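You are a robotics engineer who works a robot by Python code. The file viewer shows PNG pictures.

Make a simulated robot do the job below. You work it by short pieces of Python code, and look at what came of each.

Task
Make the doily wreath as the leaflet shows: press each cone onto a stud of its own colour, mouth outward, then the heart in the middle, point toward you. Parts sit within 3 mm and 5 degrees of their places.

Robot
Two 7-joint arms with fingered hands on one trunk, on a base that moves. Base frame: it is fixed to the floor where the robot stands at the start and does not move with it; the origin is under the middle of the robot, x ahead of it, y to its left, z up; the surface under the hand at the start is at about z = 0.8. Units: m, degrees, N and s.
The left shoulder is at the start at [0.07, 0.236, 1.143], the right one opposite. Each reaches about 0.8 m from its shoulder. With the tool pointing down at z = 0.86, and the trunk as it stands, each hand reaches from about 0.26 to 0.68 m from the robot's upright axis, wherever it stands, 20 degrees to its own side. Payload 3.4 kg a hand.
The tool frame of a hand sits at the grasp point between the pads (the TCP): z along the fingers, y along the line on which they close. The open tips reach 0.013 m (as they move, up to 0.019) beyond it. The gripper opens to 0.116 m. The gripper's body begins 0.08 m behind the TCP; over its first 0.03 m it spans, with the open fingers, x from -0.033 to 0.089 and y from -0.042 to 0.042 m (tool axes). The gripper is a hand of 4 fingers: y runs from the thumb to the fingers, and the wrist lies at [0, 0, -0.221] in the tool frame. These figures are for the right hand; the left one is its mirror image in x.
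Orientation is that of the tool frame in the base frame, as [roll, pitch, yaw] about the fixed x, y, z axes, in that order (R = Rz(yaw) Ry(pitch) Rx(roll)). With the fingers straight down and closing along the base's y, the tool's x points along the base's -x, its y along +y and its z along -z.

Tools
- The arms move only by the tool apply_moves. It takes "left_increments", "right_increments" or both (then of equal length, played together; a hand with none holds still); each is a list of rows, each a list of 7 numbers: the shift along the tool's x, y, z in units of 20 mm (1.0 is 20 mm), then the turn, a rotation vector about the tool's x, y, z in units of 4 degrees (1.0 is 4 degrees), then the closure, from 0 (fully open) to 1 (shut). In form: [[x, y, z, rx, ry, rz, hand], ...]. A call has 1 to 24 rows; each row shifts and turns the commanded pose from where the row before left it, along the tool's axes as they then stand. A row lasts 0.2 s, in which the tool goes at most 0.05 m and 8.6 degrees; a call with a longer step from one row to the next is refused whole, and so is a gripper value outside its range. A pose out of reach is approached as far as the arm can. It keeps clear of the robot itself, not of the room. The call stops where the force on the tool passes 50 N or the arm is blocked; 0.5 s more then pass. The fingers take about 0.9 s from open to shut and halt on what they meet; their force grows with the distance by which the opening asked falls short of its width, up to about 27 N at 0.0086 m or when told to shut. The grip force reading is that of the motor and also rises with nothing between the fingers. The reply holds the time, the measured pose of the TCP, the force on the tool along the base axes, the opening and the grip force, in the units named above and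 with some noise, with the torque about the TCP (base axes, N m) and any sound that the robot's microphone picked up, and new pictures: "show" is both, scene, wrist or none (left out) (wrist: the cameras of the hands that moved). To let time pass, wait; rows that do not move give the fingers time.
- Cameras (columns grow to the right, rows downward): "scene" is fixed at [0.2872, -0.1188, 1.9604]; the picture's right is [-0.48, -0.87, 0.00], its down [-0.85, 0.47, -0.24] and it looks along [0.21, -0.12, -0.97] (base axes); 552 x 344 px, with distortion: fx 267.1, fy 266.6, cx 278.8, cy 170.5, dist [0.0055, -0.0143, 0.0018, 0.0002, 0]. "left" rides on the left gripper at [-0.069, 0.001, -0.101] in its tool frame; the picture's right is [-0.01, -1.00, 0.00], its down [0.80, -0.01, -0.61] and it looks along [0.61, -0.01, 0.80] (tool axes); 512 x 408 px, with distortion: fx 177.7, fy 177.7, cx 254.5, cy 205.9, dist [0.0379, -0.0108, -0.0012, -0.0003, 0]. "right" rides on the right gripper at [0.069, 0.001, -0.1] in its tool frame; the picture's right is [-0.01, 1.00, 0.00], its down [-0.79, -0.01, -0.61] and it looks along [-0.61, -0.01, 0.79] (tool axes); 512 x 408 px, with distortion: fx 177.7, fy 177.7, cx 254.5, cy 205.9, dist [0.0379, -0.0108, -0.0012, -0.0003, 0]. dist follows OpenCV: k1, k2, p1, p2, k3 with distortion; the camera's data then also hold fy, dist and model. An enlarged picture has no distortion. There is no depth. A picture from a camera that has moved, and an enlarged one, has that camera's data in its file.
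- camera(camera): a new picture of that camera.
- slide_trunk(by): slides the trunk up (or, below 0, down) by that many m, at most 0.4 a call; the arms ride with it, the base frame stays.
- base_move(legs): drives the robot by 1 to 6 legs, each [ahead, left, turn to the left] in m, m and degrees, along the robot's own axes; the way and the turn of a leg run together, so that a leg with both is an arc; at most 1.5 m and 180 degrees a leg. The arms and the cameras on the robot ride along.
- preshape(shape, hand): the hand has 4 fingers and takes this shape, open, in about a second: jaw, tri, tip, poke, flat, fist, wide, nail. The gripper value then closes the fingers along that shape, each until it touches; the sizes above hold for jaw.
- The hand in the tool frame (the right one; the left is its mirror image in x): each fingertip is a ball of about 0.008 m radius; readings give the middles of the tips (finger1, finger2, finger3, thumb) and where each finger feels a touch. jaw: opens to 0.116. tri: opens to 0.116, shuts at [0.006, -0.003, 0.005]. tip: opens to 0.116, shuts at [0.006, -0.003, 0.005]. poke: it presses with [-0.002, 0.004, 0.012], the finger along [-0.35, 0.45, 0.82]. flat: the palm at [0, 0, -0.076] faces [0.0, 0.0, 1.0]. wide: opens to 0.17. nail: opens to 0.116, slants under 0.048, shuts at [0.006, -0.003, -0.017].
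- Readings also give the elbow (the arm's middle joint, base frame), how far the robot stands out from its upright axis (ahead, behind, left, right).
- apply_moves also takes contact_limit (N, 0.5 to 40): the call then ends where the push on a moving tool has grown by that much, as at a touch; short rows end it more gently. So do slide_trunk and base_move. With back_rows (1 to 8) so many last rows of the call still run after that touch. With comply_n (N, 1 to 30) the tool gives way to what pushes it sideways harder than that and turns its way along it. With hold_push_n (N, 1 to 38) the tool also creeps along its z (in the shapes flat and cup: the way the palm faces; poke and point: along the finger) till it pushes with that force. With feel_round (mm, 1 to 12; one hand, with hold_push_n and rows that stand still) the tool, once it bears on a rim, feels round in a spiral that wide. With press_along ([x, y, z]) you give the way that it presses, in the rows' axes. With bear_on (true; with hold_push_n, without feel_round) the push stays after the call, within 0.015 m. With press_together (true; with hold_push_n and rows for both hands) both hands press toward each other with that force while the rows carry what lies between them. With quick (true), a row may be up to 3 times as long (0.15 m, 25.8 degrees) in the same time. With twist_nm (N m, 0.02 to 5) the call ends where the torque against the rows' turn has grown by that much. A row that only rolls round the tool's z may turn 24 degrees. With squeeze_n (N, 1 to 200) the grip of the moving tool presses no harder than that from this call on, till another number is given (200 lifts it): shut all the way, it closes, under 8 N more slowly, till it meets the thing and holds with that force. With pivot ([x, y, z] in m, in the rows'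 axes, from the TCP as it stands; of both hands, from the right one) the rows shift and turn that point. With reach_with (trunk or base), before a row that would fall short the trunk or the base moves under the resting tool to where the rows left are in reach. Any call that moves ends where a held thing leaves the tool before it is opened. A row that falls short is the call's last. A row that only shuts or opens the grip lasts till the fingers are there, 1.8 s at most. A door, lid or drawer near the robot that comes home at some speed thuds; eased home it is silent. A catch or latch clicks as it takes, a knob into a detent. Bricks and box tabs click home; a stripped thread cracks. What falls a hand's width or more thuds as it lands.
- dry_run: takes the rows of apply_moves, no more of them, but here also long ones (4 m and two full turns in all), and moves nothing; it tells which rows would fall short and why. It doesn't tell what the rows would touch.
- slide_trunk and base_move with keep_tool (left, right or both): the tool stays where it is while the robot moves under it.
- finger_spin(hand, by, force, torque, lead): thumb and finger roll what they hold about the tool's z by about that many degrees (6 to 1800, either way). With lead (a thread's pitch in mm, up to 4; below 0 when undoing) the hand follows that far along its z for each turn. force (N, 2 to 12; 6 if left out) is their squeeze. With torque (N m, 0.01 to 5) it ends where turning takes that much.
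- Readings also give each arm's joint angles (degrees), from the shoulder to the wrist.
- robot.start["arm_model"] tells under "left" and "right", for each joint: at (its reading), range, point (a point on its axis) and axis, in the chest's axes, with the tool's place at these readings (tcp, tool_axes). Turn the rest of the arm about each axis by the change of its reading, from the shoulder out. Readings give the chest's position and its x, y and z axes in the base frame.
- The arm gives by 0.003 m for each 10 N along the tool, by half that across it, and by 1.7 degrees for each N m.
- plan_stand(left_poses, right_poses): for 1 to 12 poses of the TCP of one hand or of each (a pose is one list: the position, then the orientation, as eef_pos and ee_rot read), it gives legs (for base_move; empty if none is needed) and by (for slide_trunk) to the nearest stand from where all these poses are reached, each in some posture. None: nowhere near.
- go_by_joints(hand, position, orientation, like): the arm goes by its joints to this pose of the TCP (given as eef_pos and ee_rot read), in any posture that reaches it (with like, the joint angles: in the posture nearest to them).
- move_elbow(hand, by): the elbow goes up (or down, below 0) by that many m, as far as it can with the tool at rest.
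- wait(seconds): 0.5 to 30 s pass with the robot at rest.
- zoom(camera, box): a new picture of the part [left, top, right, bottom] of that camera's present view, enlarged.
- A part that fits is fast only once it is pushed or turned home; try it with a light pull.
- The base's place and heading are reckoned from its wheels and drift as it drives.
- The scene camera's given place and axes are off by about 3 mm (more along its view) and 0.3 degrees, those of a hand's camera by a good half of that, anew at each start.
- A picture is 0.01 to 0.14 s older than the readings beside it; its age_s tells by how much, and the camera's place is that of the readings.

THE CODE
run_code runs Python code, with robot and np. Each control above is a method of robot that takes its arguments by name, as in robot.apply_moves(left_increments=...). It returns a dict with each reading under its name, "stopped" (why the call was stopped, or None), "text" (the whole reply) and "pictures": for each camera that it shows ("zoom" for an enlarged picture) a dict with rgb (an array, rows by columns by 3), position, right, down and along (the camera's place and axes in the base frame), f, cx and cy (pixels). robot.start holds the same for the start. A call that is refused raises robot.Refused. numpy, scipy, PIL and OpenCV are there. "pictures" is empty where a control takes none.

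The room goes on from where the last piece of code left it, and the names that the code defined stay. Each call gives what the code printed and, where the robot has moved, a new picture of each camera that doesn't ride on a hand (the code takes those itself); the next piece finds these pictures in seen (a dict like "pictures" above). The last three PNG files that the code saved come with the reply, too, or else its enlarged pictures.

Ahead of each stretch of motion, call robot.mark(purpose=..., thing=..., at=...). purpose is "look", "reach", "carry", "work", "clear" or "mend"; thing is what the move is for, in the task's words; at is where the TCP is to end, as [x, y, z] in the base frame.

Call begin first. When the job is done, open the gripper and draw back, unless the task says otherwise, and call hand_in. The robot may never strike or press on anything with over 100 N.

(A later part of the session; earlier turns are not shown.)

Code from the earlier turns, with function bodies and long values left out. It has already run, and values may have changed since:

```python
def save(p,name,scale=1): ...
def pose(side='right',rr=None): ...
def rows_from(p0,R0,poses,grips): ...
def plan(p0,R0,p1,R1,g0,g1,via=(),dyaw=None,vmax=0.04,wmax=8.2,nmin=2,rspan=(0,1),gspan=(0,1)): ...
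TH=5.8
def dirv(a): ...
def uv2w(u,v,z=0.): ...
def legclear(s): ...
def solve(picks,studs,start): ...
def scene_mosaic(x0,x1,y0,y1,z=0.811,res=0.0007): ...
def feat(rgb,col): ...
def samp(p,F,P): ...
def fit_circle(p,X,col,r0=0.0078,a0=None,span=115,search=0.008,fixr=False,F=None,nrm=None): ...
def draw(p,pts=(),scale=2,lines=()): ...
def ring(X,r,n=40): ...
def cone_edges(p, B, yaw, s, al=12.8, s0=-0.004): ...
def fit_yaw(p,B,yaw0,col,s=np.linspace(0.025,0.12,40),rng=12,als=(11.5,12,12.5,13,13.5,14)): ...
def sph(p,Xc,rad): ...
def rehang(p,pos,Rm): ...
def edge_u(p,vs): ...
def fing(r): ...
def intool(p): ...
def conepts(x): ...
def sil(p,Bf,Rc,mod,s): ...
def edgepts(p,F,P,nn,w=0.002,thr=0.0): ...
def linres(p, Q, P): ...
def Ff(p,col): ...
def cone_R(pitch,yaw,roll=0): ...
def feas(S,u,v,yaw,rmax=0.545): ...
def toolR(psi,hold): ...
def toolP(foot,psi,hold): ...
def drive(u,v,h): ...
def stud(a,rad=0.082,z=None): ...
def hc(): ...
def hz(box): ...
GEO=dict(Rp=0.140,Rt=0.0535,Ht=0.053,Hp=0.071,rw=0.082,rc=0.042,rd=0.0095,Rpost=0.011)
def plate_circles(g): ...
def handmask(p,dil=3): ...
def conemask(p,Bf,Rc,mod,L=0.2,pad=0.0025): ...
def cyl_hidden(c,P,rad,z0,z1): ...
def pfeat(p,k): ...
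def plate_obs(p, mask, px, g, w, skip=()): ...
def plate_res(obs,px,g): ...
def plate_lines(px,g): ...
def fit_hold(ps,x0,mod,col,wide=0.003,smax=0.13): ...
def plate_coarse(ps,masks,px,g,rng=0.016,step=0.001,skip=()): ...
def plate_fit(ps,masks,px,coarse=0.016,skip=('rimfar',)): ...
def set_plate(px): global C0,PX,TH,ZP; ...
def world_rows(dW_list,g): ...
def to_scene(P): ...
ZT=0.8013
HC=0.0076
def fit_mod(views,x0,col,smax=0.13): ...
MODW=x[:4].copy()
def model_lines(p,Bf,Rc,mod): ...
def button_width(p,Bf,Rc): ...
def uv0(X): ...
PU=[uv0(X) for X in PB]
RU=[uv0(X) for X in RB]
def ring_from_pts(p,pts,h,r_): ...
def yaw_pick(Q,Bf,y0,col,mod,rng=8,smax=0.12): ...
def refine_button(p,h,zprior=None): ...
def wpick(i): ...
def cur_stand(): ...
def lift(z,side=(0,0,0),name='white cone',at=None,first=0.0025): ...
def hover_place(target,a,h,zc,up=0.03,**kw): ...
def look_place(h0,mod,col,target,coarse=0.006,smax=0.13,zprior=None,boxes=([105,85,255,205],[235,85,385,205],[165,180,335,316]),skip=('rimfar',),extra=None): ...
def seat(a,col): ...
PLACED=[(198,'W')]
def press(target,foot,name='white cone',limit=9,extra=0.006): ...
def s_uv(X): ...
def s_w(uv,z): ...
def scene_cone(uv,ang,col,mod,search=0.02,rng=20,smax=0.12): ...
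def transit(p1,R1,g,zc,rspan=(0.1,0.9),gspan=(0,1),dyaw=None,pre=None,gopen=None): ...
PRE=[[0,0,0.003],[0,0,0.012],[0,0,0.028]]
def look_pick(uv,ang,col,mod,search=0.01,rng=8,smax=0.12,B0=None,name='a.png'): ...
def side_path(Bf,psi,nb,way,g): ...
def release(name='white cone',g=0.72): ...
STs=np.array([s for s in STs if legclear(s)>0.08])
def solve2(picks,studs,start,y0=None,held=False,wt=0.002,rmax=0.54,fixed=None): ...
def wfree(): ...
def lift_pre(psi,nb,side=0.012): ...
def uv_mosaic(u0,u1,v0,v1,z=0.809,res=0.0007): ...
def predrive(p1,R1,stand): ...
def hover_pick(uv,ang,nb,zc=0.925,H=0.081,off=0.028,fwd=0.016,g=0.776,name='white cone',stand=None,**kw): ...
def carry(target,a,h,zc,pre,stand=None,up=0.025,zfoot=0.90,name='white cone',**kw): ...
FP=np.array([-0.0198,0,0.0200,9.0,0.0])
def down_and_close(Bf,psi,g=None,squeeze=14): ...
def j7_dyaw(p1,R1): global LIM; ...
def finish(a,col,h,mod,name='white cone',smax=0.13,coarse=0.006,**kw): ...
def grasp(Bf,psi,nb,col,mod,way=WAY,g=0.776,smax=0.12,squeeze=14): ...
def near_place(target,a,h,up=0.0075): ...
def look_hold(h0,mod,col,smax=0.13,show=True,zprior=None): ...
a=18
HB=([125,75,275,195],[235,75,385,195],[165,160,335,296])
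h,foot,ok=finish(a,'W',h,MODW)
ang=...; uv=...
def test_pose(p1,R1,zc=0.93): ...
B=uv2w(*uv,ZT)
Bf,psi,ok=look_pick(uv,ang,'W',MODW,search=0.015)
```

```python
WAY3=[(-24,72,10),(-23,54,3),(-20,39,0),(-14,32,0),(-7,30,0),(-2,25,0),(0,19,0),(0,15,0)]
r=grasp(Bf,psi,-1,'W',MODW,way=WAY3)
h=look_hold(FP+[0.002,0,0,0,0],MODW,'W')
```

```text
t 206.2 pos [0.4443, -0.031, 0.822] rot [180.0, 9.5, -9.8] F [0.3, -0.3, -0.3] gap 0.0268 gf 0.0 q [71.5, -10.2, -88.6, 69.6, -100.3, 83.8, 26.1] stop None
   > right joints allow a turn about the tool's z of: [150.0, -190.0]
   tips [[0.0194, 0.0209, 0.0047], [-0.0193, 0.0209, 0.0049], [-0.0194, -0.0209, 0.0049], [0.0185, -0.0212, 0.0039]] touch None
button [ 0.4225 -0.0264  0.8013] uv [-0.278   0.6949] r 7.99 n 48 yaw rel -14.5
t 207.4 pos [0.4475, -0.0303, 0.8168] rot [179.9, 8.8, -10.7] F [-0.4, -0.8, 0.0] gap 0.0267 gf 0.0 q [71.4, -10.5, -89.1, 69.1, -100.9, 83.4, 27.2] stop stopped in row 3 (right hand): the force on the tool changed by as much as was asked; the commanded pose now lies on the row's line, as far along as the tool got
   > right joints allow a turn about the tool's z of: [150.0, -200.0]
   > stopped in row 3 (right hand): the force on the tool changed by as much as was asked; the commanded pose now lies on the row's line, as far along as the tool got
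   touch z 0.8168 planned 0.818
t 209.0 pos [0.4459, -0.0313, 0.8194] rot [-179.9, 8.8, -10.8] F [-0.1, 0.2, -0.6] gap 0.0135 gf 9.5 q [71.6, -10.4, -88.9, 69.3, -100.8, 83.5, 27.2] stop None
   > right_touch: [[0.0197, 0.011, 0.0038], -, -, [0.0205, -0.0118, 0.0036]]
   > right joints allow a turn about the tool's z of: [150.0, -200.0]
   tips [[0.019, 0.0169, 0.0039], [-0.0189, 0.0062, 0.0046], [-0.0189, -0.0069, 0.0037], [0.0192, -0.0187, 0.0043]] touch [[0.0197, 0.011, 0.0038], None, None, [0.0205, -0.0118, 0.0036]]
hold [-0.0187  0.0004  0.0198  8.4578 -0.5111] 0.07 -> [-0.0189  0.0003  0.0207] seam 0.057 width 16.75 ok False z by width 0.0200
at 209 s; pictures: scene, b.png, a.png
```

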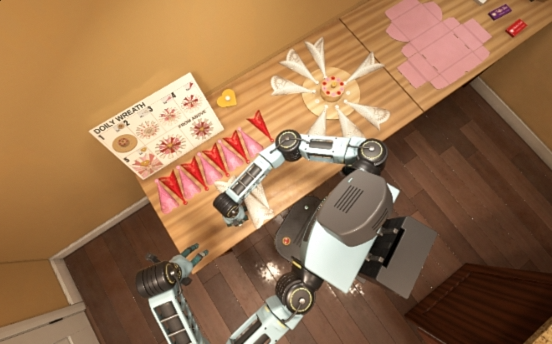

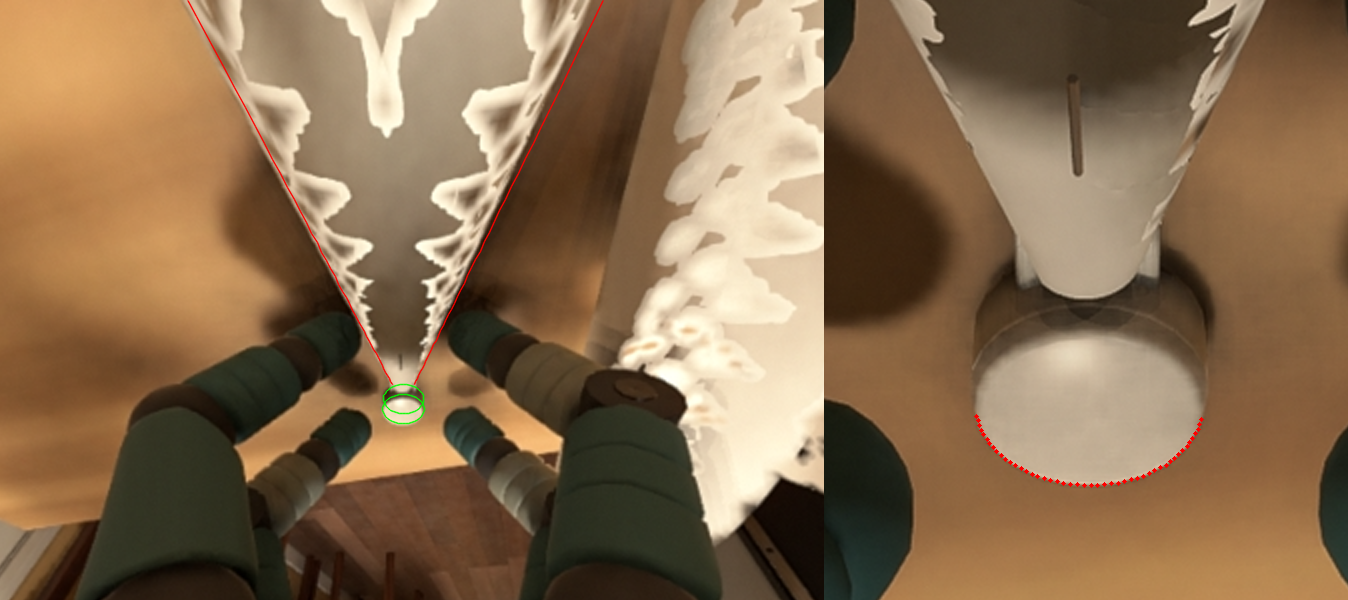

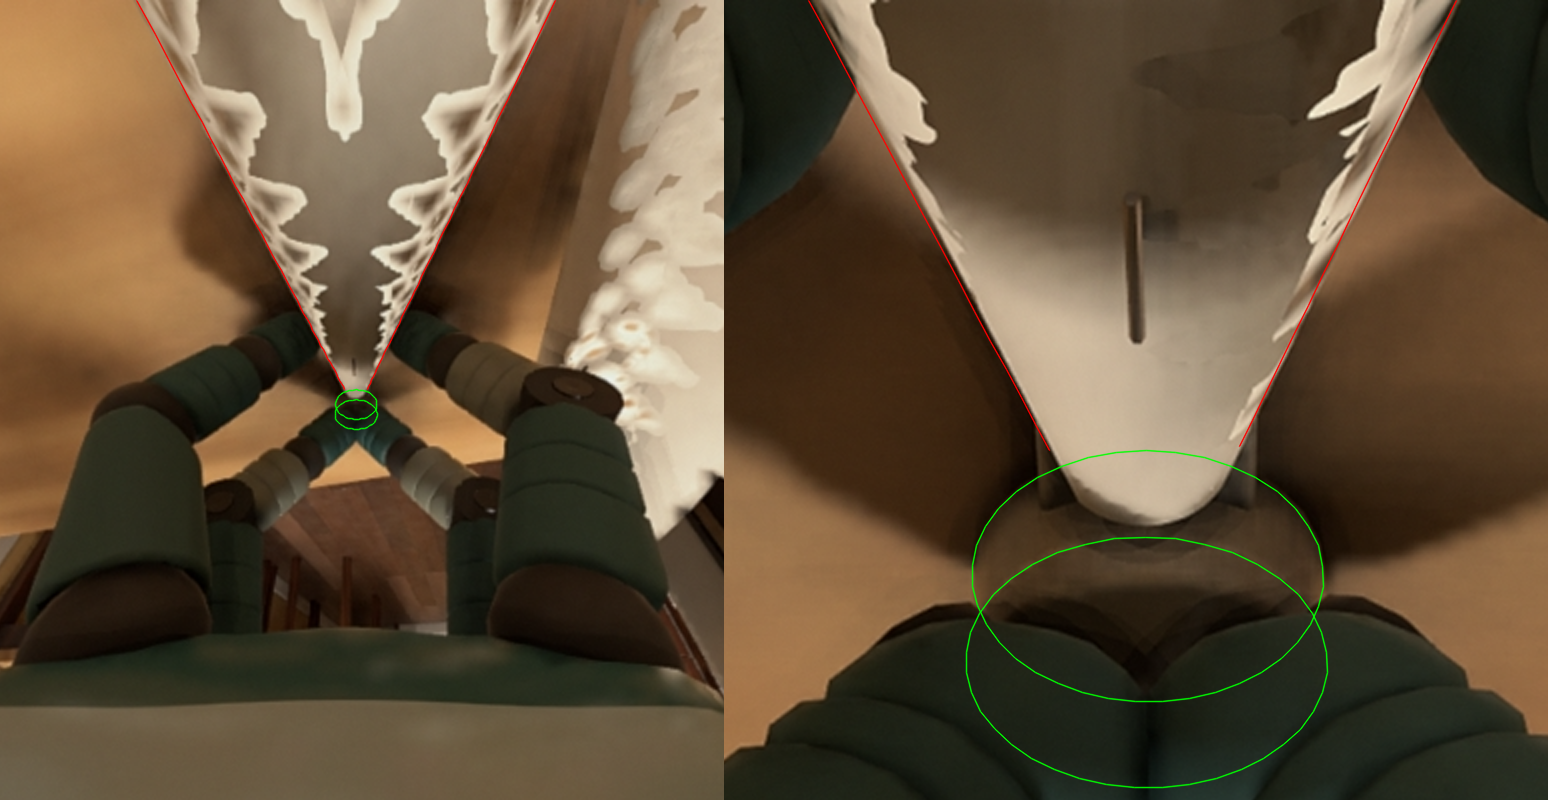

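```python
a=234
r=carry(stud(a),a,h,0.94,lift_pre(psi,-1))
h,foot,Rc=look_place(h,MODW,'W',lambda:stud(a),coarse=0.012)
save(uv_mosaic(-0.36,0.0,0.42,0.8,res=0.0006),'c.png')
```

```text
turn -111 [ 53. 117. -85.  91. -64.  58.  25.] 0.0
25 rows; every row is in reach
t 216.2 pos [0.6887, -0.791, 0.8516] rot [-180.0, 8.3, -121.9] F [-0.3, 0.2, -0.5] gap 0.0128 gf 14.2 q [67.5, 117.7, -91.2, 92.9, -72.4, 64.1, 29.1] stop None
   > right_touch: [[0.0198, 0.0107, 0.0039], -, -, [0.0194, -0.0118, 0.0033]]
   > right joints allow a turn about the tool's z of: [150.0, -200.0]
   tips [[0.0191, 0.0156, 0.0037], [-0.019, 0.005, 0.0053], [-0.0183, -0.0064, 0.0034], [0.0188, -0.018, 0.0031]] touch [[0.0198, 0.0107, 0.0039], None, None, [0.0194, -0.0118, 0.0033]]
hold [-0.0169 -0.0003  0.0208 10.9083 -0.5447] 0.15 -> [-0.0172 -0.0004  0.0209] seam 0.059 width 16.90 ok True z by width 0.0209
plate [ 0.7423 -0.7016  0.8102  3.6786] 0.046 199 moved [-2.3  0.5  0.1]
foot - stud (along, left, up) mm [ 2.13  2.75 23.21] cone yaw rel plate 233.9 pitch 2.6 roll -0.1
at 216 s; pictures: scene, a.png, c.png
```

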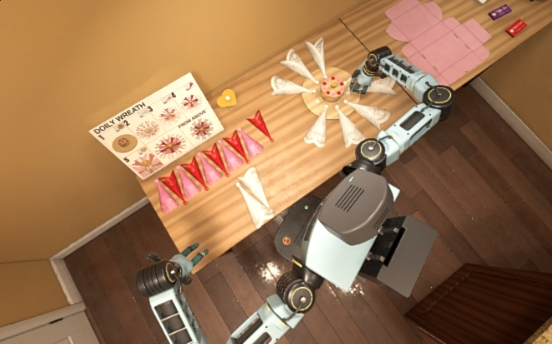

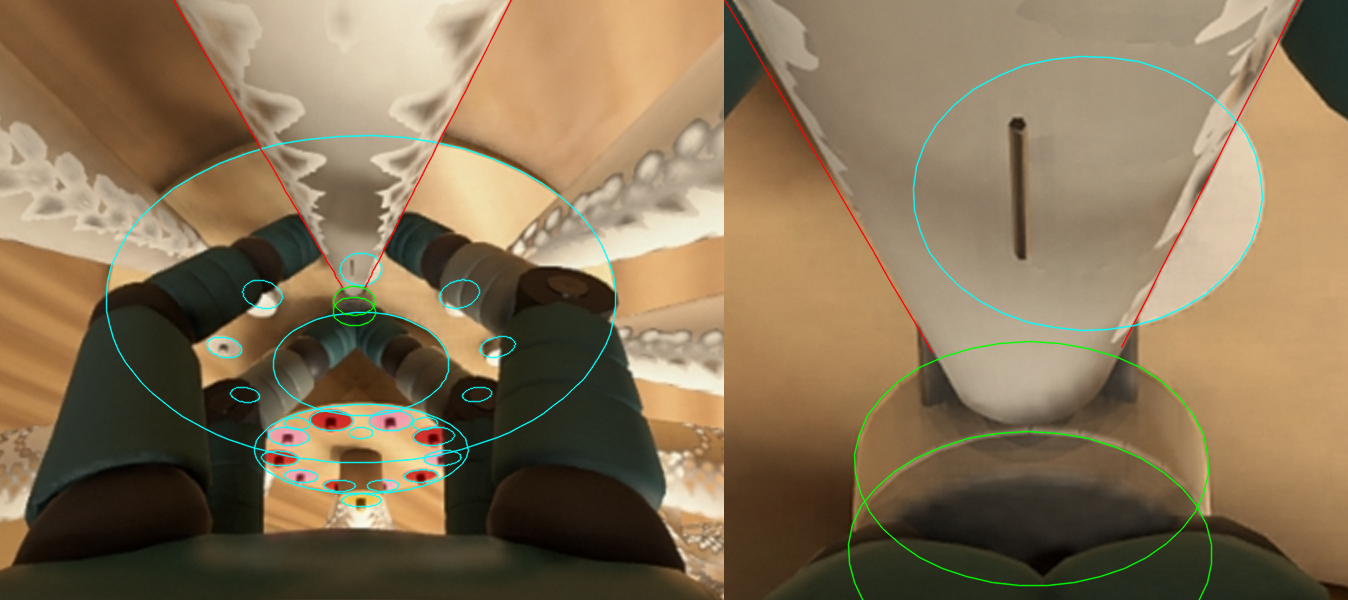

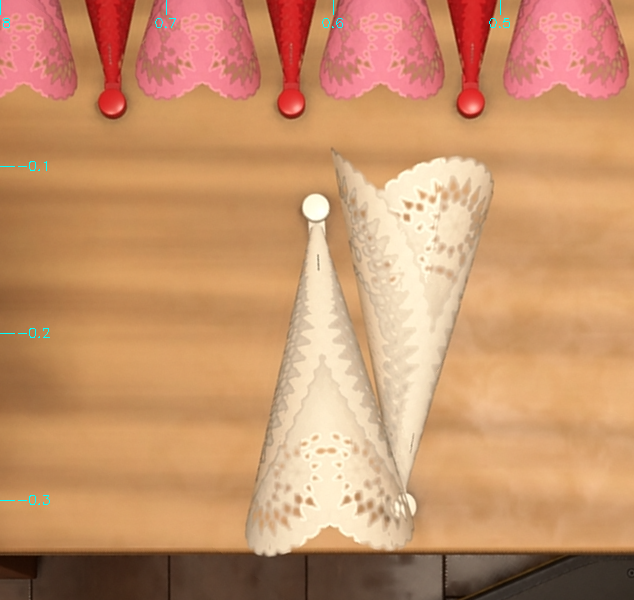

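```python
h,foot,ok=finish(a,'W',h,MODW)
if ok:
    uv,ang=scene_cone((-0.124,0.61),184,'W',MODW,search=0.01)
    solve2([(*(uv+0.055*dirv(ang)[:2]),ang),(-0.25,0.55,-5)],wfree(),cur_stand())
```

```text
t 217.2 pos [0.6862, -0.7882, 0.8337] rot [-179.7, 10.7, -121.9] F [-0.6, -0.7, -0.7] gap 0.0128 gf 13.8 q [68.4, 117.8, -95.2, 92.6, -69.9, 59.8, 26.4] stop None
   > right_touch: [[0.0194, 0.0106, 0.0037], -, -, [0.0207, -0.0121, 0.0033]]
   > right joints allow a turn about the tool's z of: [150.0, -200.0]
hold [-0.0172 -0.0006  0.0209 10.7616 -0.8639] 0.1 -> [-0.0181 -0.0005  0.022 ] seam 0.043 width 16.60 ok True z by width 0.0232
plate [ 0.7423 -0.7014  0.8088  3.5547] 0.065 188 moved [-0.   0.2 -1.4]
foot - stud (along, left, up) mm [-0.51 -0.36  6.57] cone yaw rel plate 233.6 pitch 0.1 roll 0.1
t 220.2 pos [0.6865, -0.7895, 0.8277] rot [-179.5, 11.2, -121.9] F [1.0, 1.7, 4.6] gap 0.0129 gf 13.8 q [68.2, 117.3, -96.5, 91.9, -69.0, 58.2, 25.5] stop stopped in row 11 (right hand): the force on the tool changed by as much as was asked; the commanded pose now lies on the row's line, as far along as the tool got
   > right_touch: [[0.0196, 0.0104, 0.0036], -, -, [0.0183, -0.0124, 0.0031]]
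   > right joints allow a turn about the tool's z of: [150.0, -200.0]
   > heard: snap
   > stopped in row 11 (right hand): the force on the tool changed by as much as was asked; the commanded pose now lies on the row's line, as far along as the tool got
   tips [[0.0185, 0.0156, 0.0045], [-0.019, 0.005, 0.0053], [-0.0183, -0.0064, 0.0034], [0.0196, -0.0165, 0.004]] touch [[0.0196, 0.0104, 0.0036], None, None, [0.0183, -0.0124, 0.0031]]
SNAP True
hold [-0.0183 -0.0008  0.0219 10.9362 -0.6929] 0.07 -> [-0.0179 -0.0007  0.0215] seam 0.093 width 16.90 ok True z by width 0.0222
plate [ 0.7422 -0.7024  0.8102  3.7245] 0.052 183 moved [-0.1 -1.   1.3]
foot - stud (along, left, up) mm [-0.32  0.14 -0.13] cone yaw rel plate 233.6 pitch -0.3 roll 0.4
scene: uv [-0.1256  0.6104] ang 182.2 score 0.31
cost 1.84
pick [-0.7   0.55  5.  ] [  0.52   0.01 150.65] -> stud 306 [-0.54  0.35 25.  ] [  0.37  -0.68 -42.58]
pick [-0.58  0.35 25.  ] [ 0.38  0.04 26.19] -> stud 90 [-0.58  0.35 25.  ] [   0.44   -0.44 -137.59]
at 220 s; pictures: scene, a.png, b.png
```

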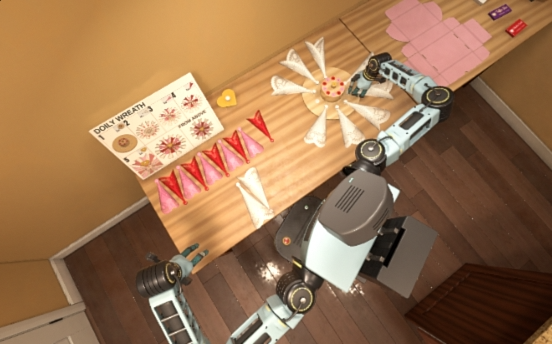

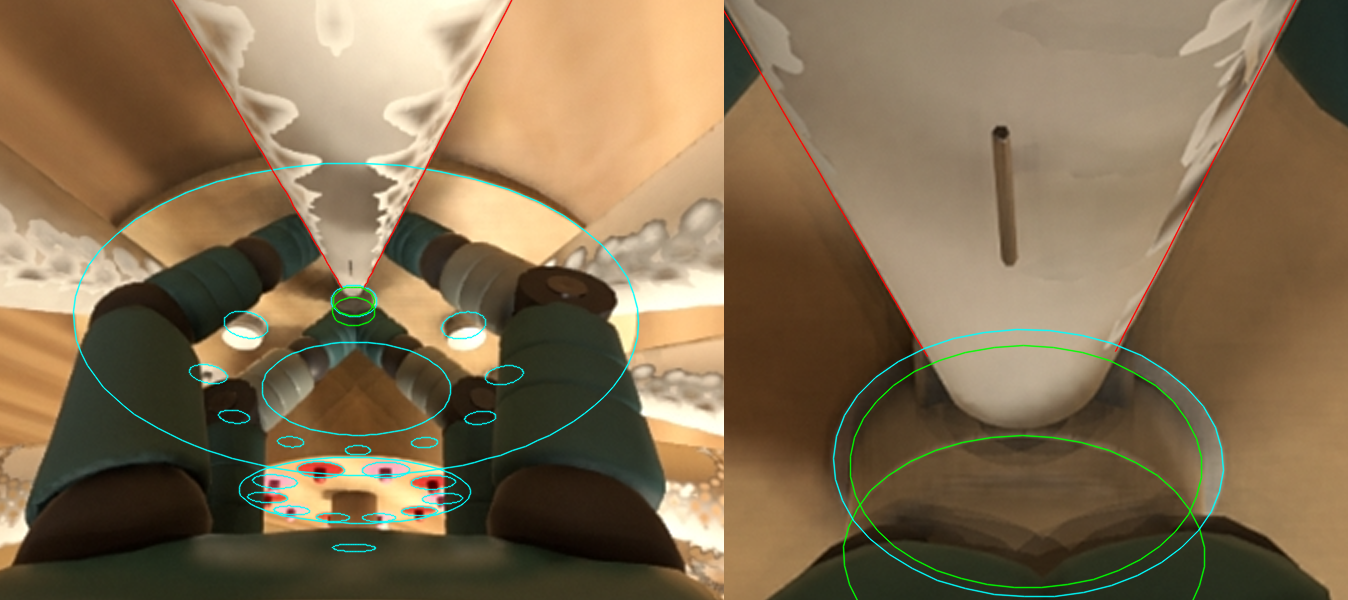

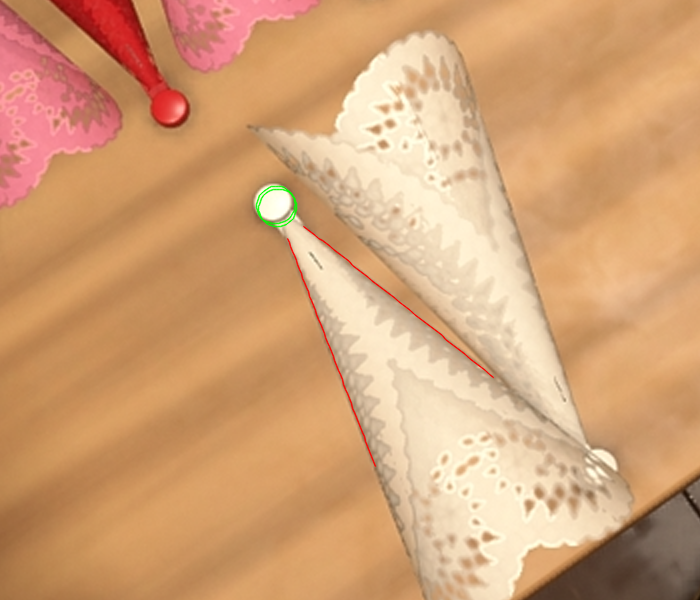

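```python
import inspect
print(GEO,HC)
save(uv_mosaic(-0.36,0.36,0.25,1.0,res=0.0007),'m.png')
```

```text
{'Rp': 0.14, 'Rt': 0.054, 'Ht': 0.053, 'Hp': 0.073, 'rw': 0.082, 'rc': 0.042, 'rd': 0.0094, 'Rpost': 0.011} 0.0076
at 220 s; pictures: m.png
```

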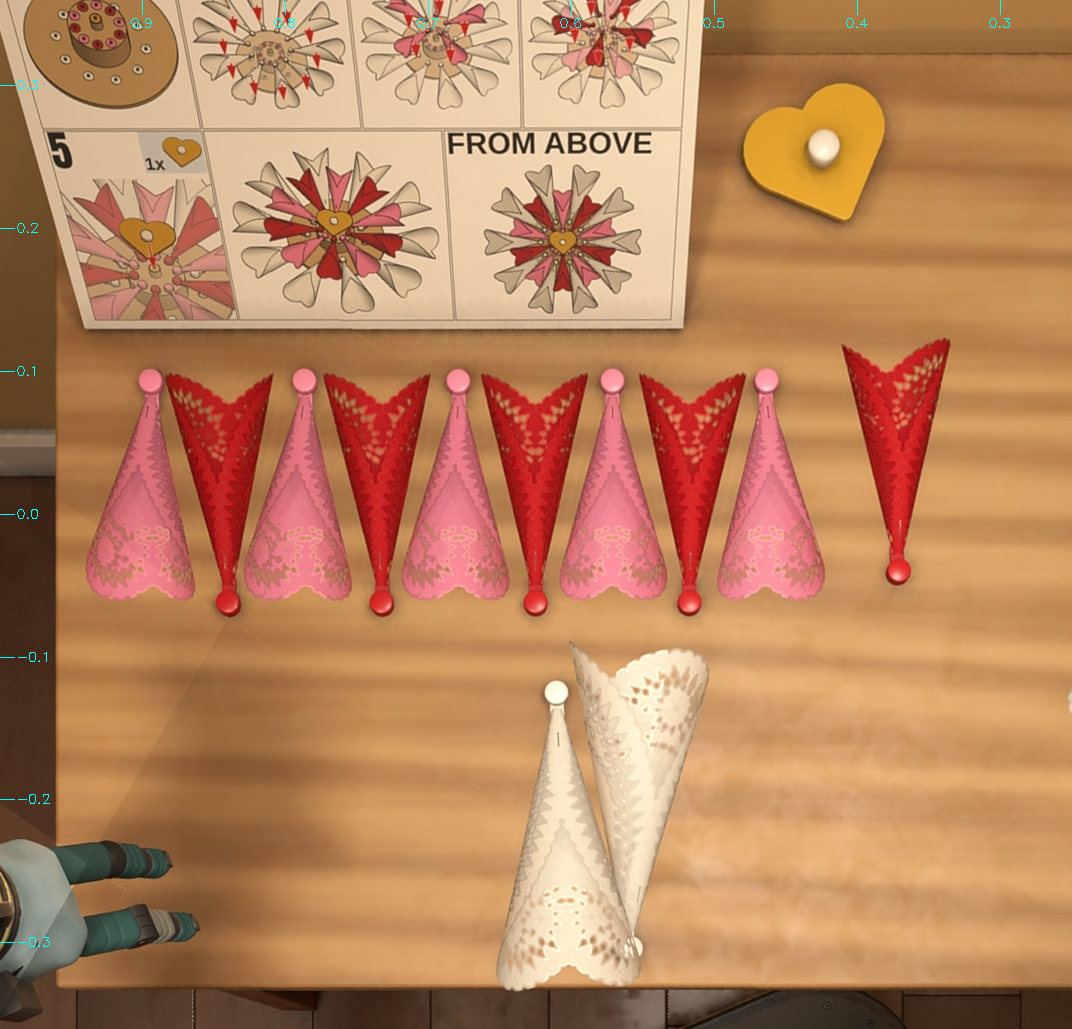

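```python
uv,ang=scene_cone(uv,ang,'W',MODW,search=0.006)
r=release()
r=hover_pick(uv,ang,+1,H=0.10,off=0.028,pre=PRE,zc=0.935,stand=(-0.70,0.55,5))
Bf,psi,ok=look_pick(uv,ang,'W',MODW,search=0.02); print(ok)
```

```text
scene: uv [-0.1256  0.6104] ang 182.2 score 0.31
t 222.5 pos [0.6868, -0.7903, 0.8291] rot [-180.0, 11.1, -121.7] F [0.7, -0.3, 0.0] gap 0.0322 gf 0.1 q [68.1, 116.9, -96.3, 91.3, -68.7, 58.9, 24.8] stop None
   > right joints allow a turn about the tool's z of: [150.0, -200.0]
   tips [[0.0187, 0.0246, 0.0054], [-0.0192, 0.0245, 0.005], [-0.0191, -0.0242, 0.0056], [0.0188, -0.0244, 0.0043]] touch None
turn -34 [ 90.  -4. -90.  52. -98.  85. 148.] 0.0
22 rows; every row is in reach
t 227.4 pos [0.672, -0.0461, 0.9148] rot [-179.6, 8.7, -155.3] F [0.1, -0.2, -0.3] gap 0.0269 gf 0.1 q [79.4, -4.2, -71.8, 54.2, -117.6, 94.2, 146.7] stop None
   > right joints allow a turn about the tool's z of: [30.0, -320.0]
base [0.0102, -0.1954, 8.4] wanted [ 0.008 -0.199] 8.724532193426397
t 229.5 pos [0.5657, -0.0684, 0.9143] rot [-179.5, 8.9, -173.8] F [0.1, -0.2, 0.1] gap 0.0269 gf 0.0 q [79.4, -4.1, -71.8, 54.3, -117.7, 94.1, 146.7] stop None
button [ 0.5739 -0.0983  0.8013] uv [-0.1287  0.6138] r 8.08 n 48 yaw rel 183.0
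True
at 230 s; pictures: scene, b.png, a.png
```

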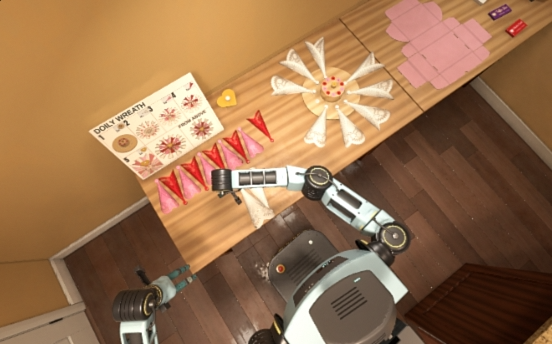

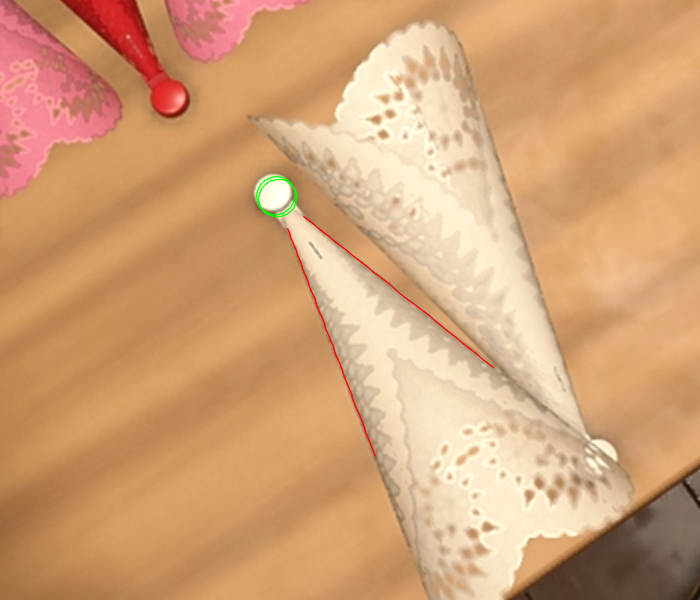

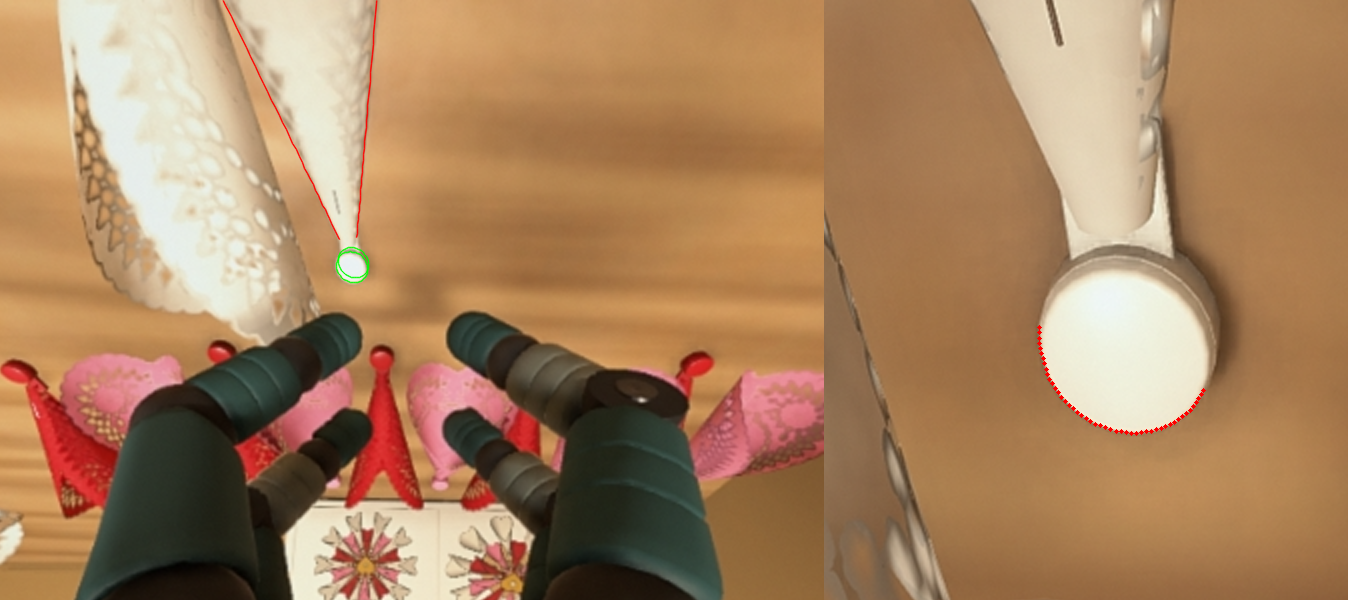

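```python
r=grasp(Bf,psi,+1,'W',MODW,way=WAY3)
h=look_hold(FP+[0.002,0,0,0,0],MODW,'W')
```

```text
t 232.3 pos [0.552, -0.1019, 0.8224] rot [-180.0, 9.2, -173.4] F [-0.2, 0.0, 0.8] gap 0.0265 gf 0.0 q [69.2, 5.3, -76.5, 66.1, -121.6, 86.9, 150.1] stop None
   > right joints allow a turn about the tool's z of: [40.0, -320.0]
   tips [[0.019, 0.021, 0.0043], [-0.0189, 0.0204, 0.0046], [-0.0185, -0.0213, 0.005], [0.0193, -0.0209, 0.0045]] touch None
button [ 0.5723 -0.0981  0.8013] uv [-0.1303  0.6141] r 7.81 n 48 yaw rel 183.2
t 234.0 pos [0.5503, -0.1028, 0.8162] rot [179.8, 8.5, -172.9] F [-0.1, 0.2, 0.7] gap 0.0253 gf 0.1 q [68.5, 5.2, -76.7, 65.7, -121.5, 86.2, 149.5] stop stopped in row 5 (right hand): the force on the tool changed by as much as was asked; the commanded pose now lies on the row's line, as far along as the tool got
   > right_touch: [-, -, -, [0.0229, -0.0233, 0.0144]]
   > right joints allow a turn about the tool's z of: [40.0, -320.0]
   > stopped in row 5 (right hand): the force on the tool changed by as much as was asked; the commanded pose now lies on the row's line, as far along as the tool got
   touch z 0.8162 planned 0.818
t 235.6 pos [0.5512, -0.1027, 0.819] rot [179.8, 8.8, -173.0] F [0.4, 0.4, 2.5] gap 0.0128 gf 14.0 q [68.6, 5.2, -76.6, 65.7, -121.5, 86.2, 149.5] stop None
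   > right_touch: [[0.0206, 0.0133, 0.0043], -, -, [0.0185, -0.0105, 0.004]]
   > right joints allow a turn about the tool's z of: [40.0, -320.0]
   tips [[0.0197, 0.0176, 0.0041], [-0.0192, 0.0049, 0.0046], [-0.0194, -0.0069, 0.0041], [0.0195, -0.016, 0.0048]] touch [[0.0206, 0.0133, 0.0043], None, None, [0.0185, -0.0105, 0.004]]
hold [-0.0212 -0.0003  0.0199  9.8721 -3.2608] 0.11 -> [-0.0215 -0.0003  0.0209] seam 0.071 width 17.27 ok False z by width 0.0202
at 236 s; pictures: scene, b.png, a.png
```

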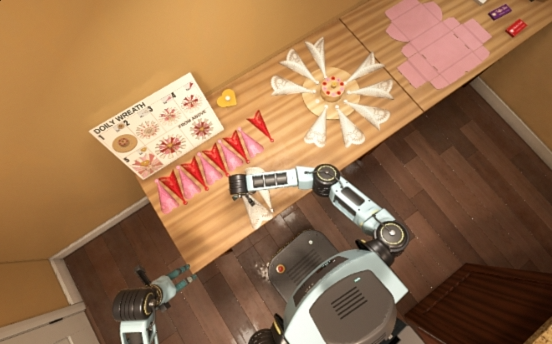

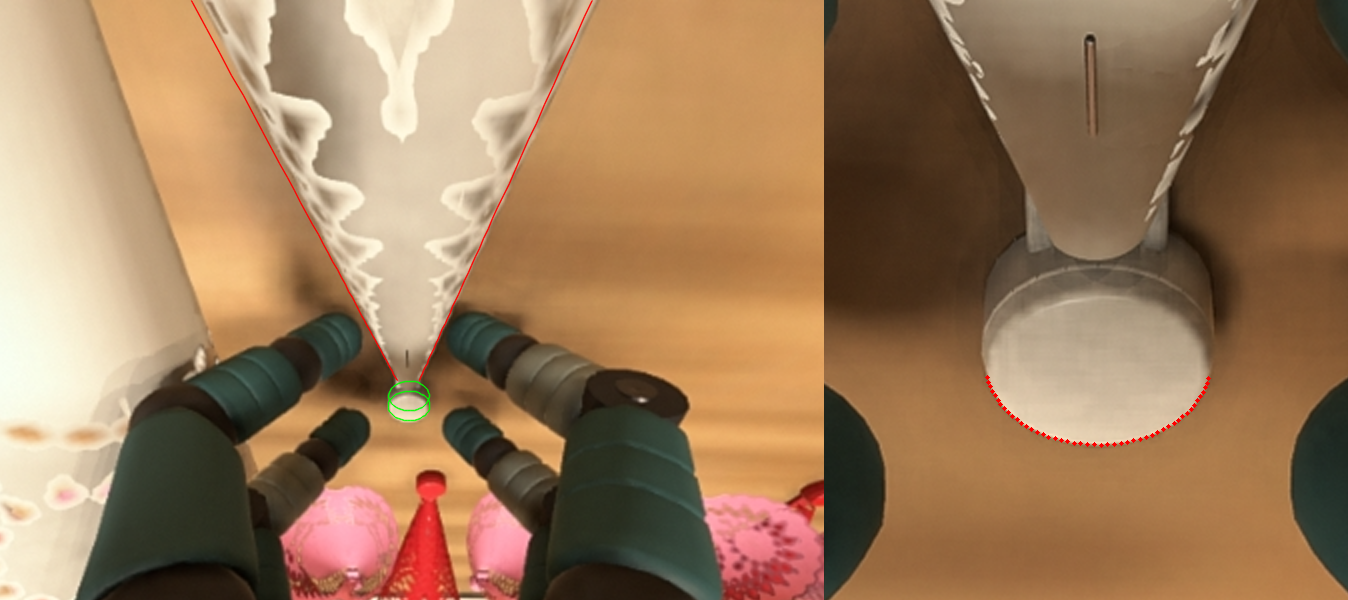

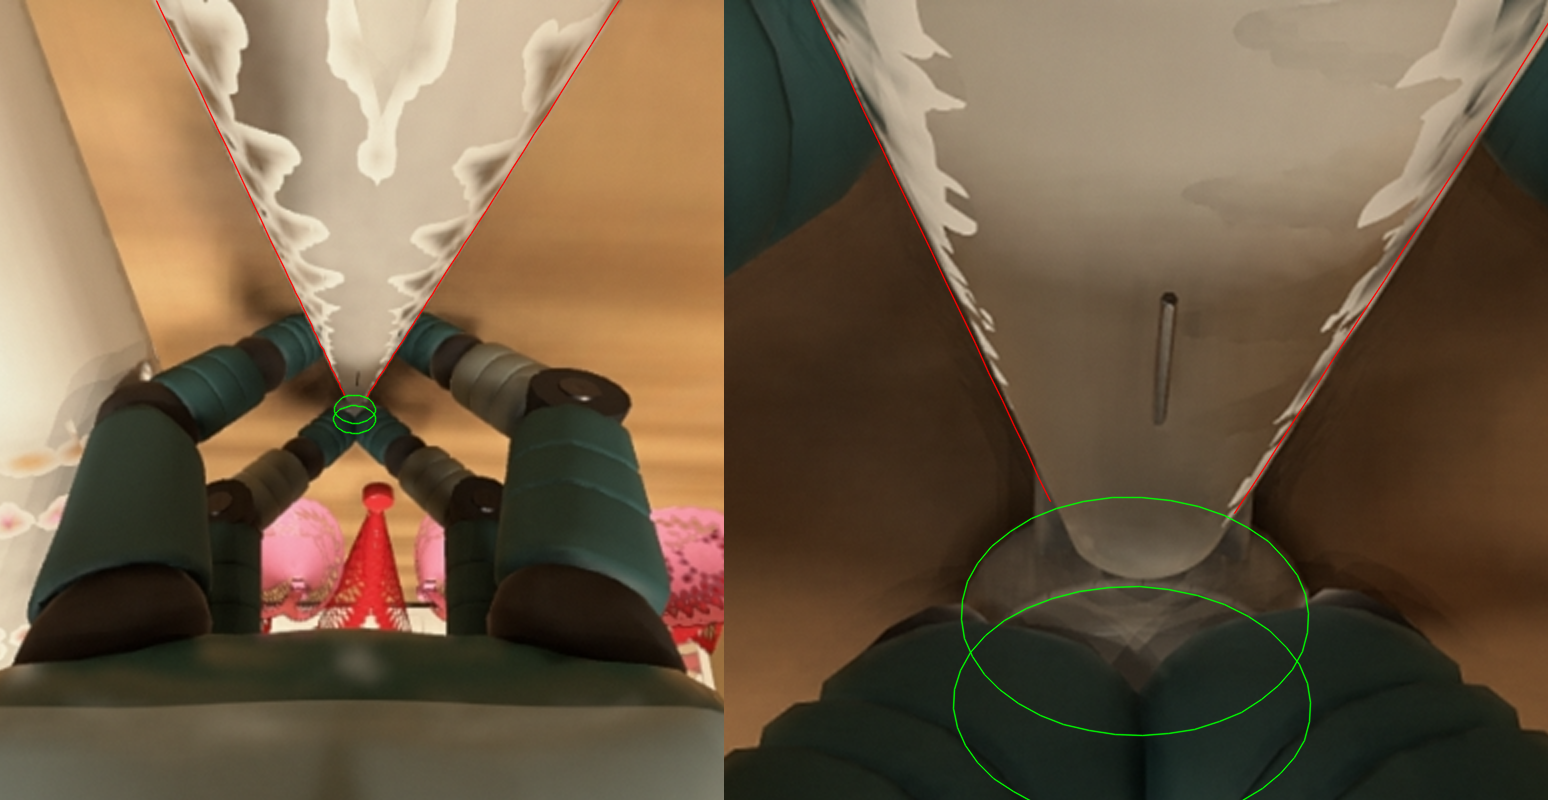

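```python
a=306
r=carry(stud(a),a,h,0.94,lift_pre(psi,+1),stand=(-0.54,0.35,25),zfoot=0.905)
h,foot,Rc=look_place(h,MODW,'W',lambda:stud(a),coarse=0.025,boxes=HB)
```

```text
turn 106 [ 67.  83. -61.  50. -89. 100. -47.] 0.0
22 rows; every row is in reach
t 241.6 pos [0.4652, -0.7881, 0.9203] rot [-179.4, 9.8, -67.1] F [-0.8, -0.1, 0.3] gap 0.0122 gf 6.2 q [58.8, 83.5, -52.3, 52.8, -89.5, 99.7, -45.5] stop None
   > right_touch: [[0.0194, 0.0128, 0.0039], -, -, [0.0191, -0.0115, 0.0035]]
   > right joints allow a turn about the tool's z of: [210.0, -120.0]
base [0.1852, -0.3893, 28.6] wanted [ 0.1806 -0.3882] 28.7245321934264
t 244.1 pos [0.8175, -0.7904, 0.921] rot [-179.5, 9.6, -47.0] F [0.2, 0.1, -0.2] gap 0.0122 gf 6.3 q [58.6, 83.8, -52.4, 53.1, -89.2, 99.6, -45.3] stop None
   > right_touch: [[0.02, 0.0129, 0.0047], -, -, [0.0188, -0.0113, 0.0044]]
   tips [[0.0197, 0.0176, 0.0041], [-0.0192, 0.0049, 0.0041], [-0.0191, -0.0068, 0.004], [0.0195, -0.016, 0.0048]] touch [[0.02, 0.0129, 0.0047], None, None, [0.0188, -0.0113, 0.0044]]
hold [-0.0209  0.0005  0.0211 10.3148 -1.6349] 0.16 -> [-0.0202  0.0005  0.0206] seam 0.110 width 17.62 ok False z by width 0.0212
plate [ 0.74   -0.7109  0.8095  3.1338] 0.05 83 moved [-2.2 -8.5 -0.7]
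foot - stud (along, left, up) mm [ 5.55  7.83 94.5 ] cone yaw rel plate 308.2 pitch 0.7 roll 0.2
at 244 s; pictures: scene, a.png
```

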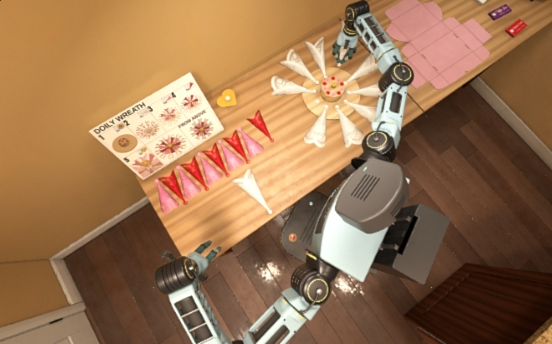

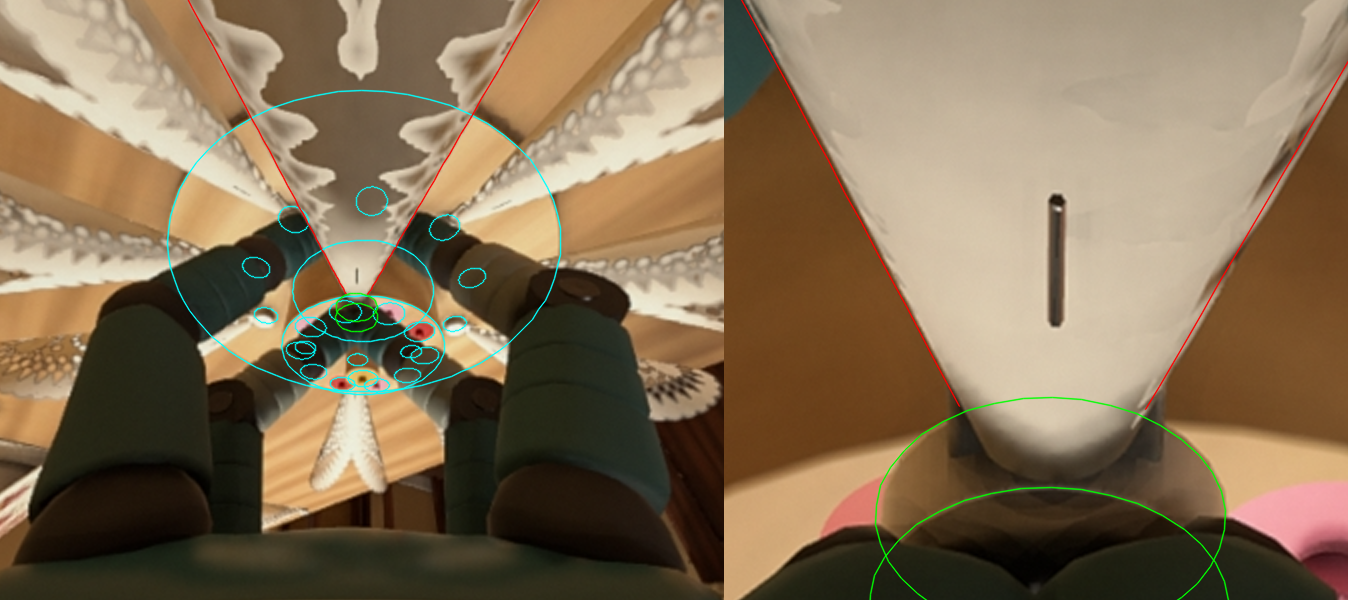

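```python
h,foot,ok=finish(a,'W',h,MODW)
save(uv_mosaic(-0.36,-0.03,0.42,0.72,res=0.0004),'m.png')
```

```text
t 245.7 pos [0.8064, -0.7922, 0.8329] rot [-179.8, 10.3, -49.2] F [0.1, 0.1, 0.1] gap 0.0117 gf 6.1 q [46.8, 83.0, -57.9, 51.9, -79.6, 85.7, -45.9] stop None
   > right_touch: [[0.0201, 0.013, 0.0037], -, -, [0.0204, -0.0112, 0.0044]]
   > right joints allow a turn about the tool's z of: [210.0, -120.0]
hold [-0.02    0.0006  0.0208 11.0151 -1.6592] 0.06 -> [-0.0197  0.0007  0.0206] seam 0.086 width 17.12 ok False z by width 0.0209
plate [ 0.7378 -0.7103  0.8099  3.2015] 0.065 168 moved [-2.3  0.6  0.4]
foot - stud (along, left, up) mm [1.79 0.18 6.18] cone yaw rel plate 305.9 pitch 0.7 roll -0.1
t 248.3 pos [0.8067, -0.7909, 0.8272] rot [-180.0, 10.8, -49.0] F [1.2, -2.3, 3.2] gap 0.0117 gf 13.9 q [46.2, 82.4, -58.0, 51.2, -79.3, 85.4, -46.3] stop stopped in row 10 (right hand): the force on the tool changed by as much as was asked; the commanded pose now lies on the row's line, as far along as the tool got
   > right_touch: [[0.02, 0.013, 0.0032], -, -, [0.0188, -0.0106, 0.0042]]
   > right joints allow a turn about the tool's z of: [210.0, -120.0]
   > heard: snap
   > stopped in row 10 (right hand): the force on the tool changed by as much as was asked; the commanded pose now lies on the row's line, as far along as the tool got
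   tips [[0.0192, 0.0172, 0.0042], [-0.0198, 0.0042, 0.0041], [-0.019, -0.0062, 0.004], [0.0189, -0.0142, 0.0045]] touch [[0.02, 0.013, 0.0032], None, None, [0.0188, -0.0106, 0.0042]]
SNAP True
hold [-0.0201  0.      0.0204 10.4802 -2.5266] 0.06 -> [-0.0198  0.0001  0.0206] seam 0.083 width 16.68 ok False z by width 0.0206
plate [ 0.7394 -0.7098  0.8104  3.2498] 0.054 164 moved [1.6 0.4 0.4]
foot - stud (along, left, up) mm [0.07 0.09 0.26] cone yaw rel plate 305.3 pitch -0.3 roll -0.5
at 248 s; pictures: scene, a.png, m.png
```

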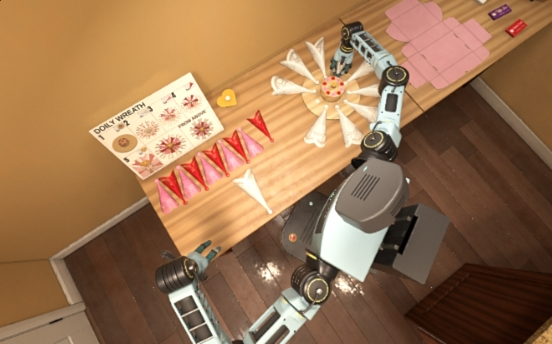

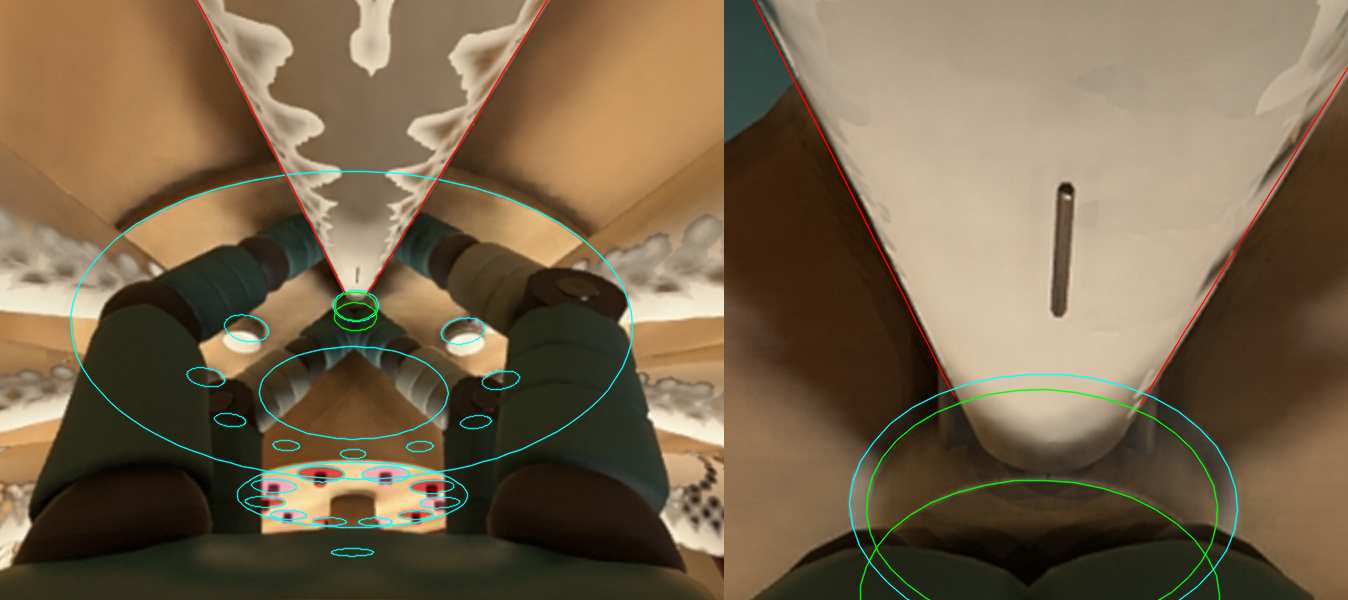

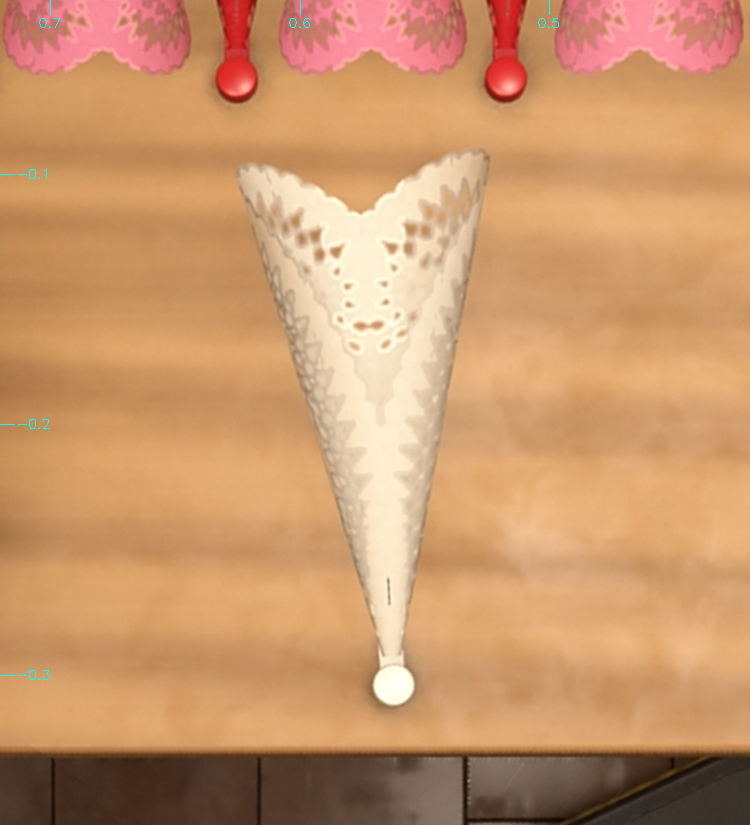

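```python
uv,ang=scene_cone((-0.304,0.563),2,'W',MODW,search=0.008)
def wr(uv,ang): return (*(np.array(uv)+0.055*dirv(ang)[:2]),ang)
def cfree(col): return [(*(0.097*dirv(a_))[:2],a_) for a_ in range(0 if col=='P' else 36,360,72) if (a_,col) not in PLACED]
print(PU,RU, STs.min(0),STs.max(0),len(STs))
import time; t0=time.time()
solve2([wr(uv,ang)]+[wr(p[:2],180) for p in PU],wfree()+cfree('P'),cur_stand(),fixed={0:90}); print(time.time()-t0)
```

```text
scene: uv [-0.3043  0.5622] ang 4.0 score 0.31
[array([0.0938, 0.4645]), array([0.0942, 0.5721]), array([0.0939, 0.6796]), array([0.0936, 0.7869]), array([0.0941, 0.8947])] [array([-0.0389,  0.3722]), array([-0.0604,  0.5188]), array([-0.0606,  0.6256]), array([-0.0608,  0.733 ]), array([-0.061 ,  0.8402])] [ -0.7   0.1 -12. ] [-0.42  0.85 25.  ] 508
Traceback (most recent call last):
  File "code102", line 6, in <module>
    solve2([wr(uv,ang)]+[wr(p[:2],180) for p in PU],wfree()+cfree('P'),cur_stand(),fixed={0:90}); print(time.time()-t0)
    ~~~~~~^^^^^^^^^^^^^^^^^^^^^^^^^^^^^^^^^^^^^^^^^^^^^^^^^^^^^^^^^^^^^^^^^^^^^^^^^^^^^^^^^^^^^^
  File "code60", line 19, in solve2
    c1,a1=step(c,seq[i],PL[k])
          ~~~~^^^^^^^^^^^^^^^^
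  File "code60", line 11, in step
    Mx=c[:,None]+Dm[np.ix_(A[0],B[0])]+wt*np.abs(A[1][:,None]-B[1][None,:]); return Mx.min(0),Mx.argmin(0)
                                                                                    ~~~~~~^^^
ValueError: zero-size array to reduction operation minimum which has no identity
at 248 s; pictures: b.png
```

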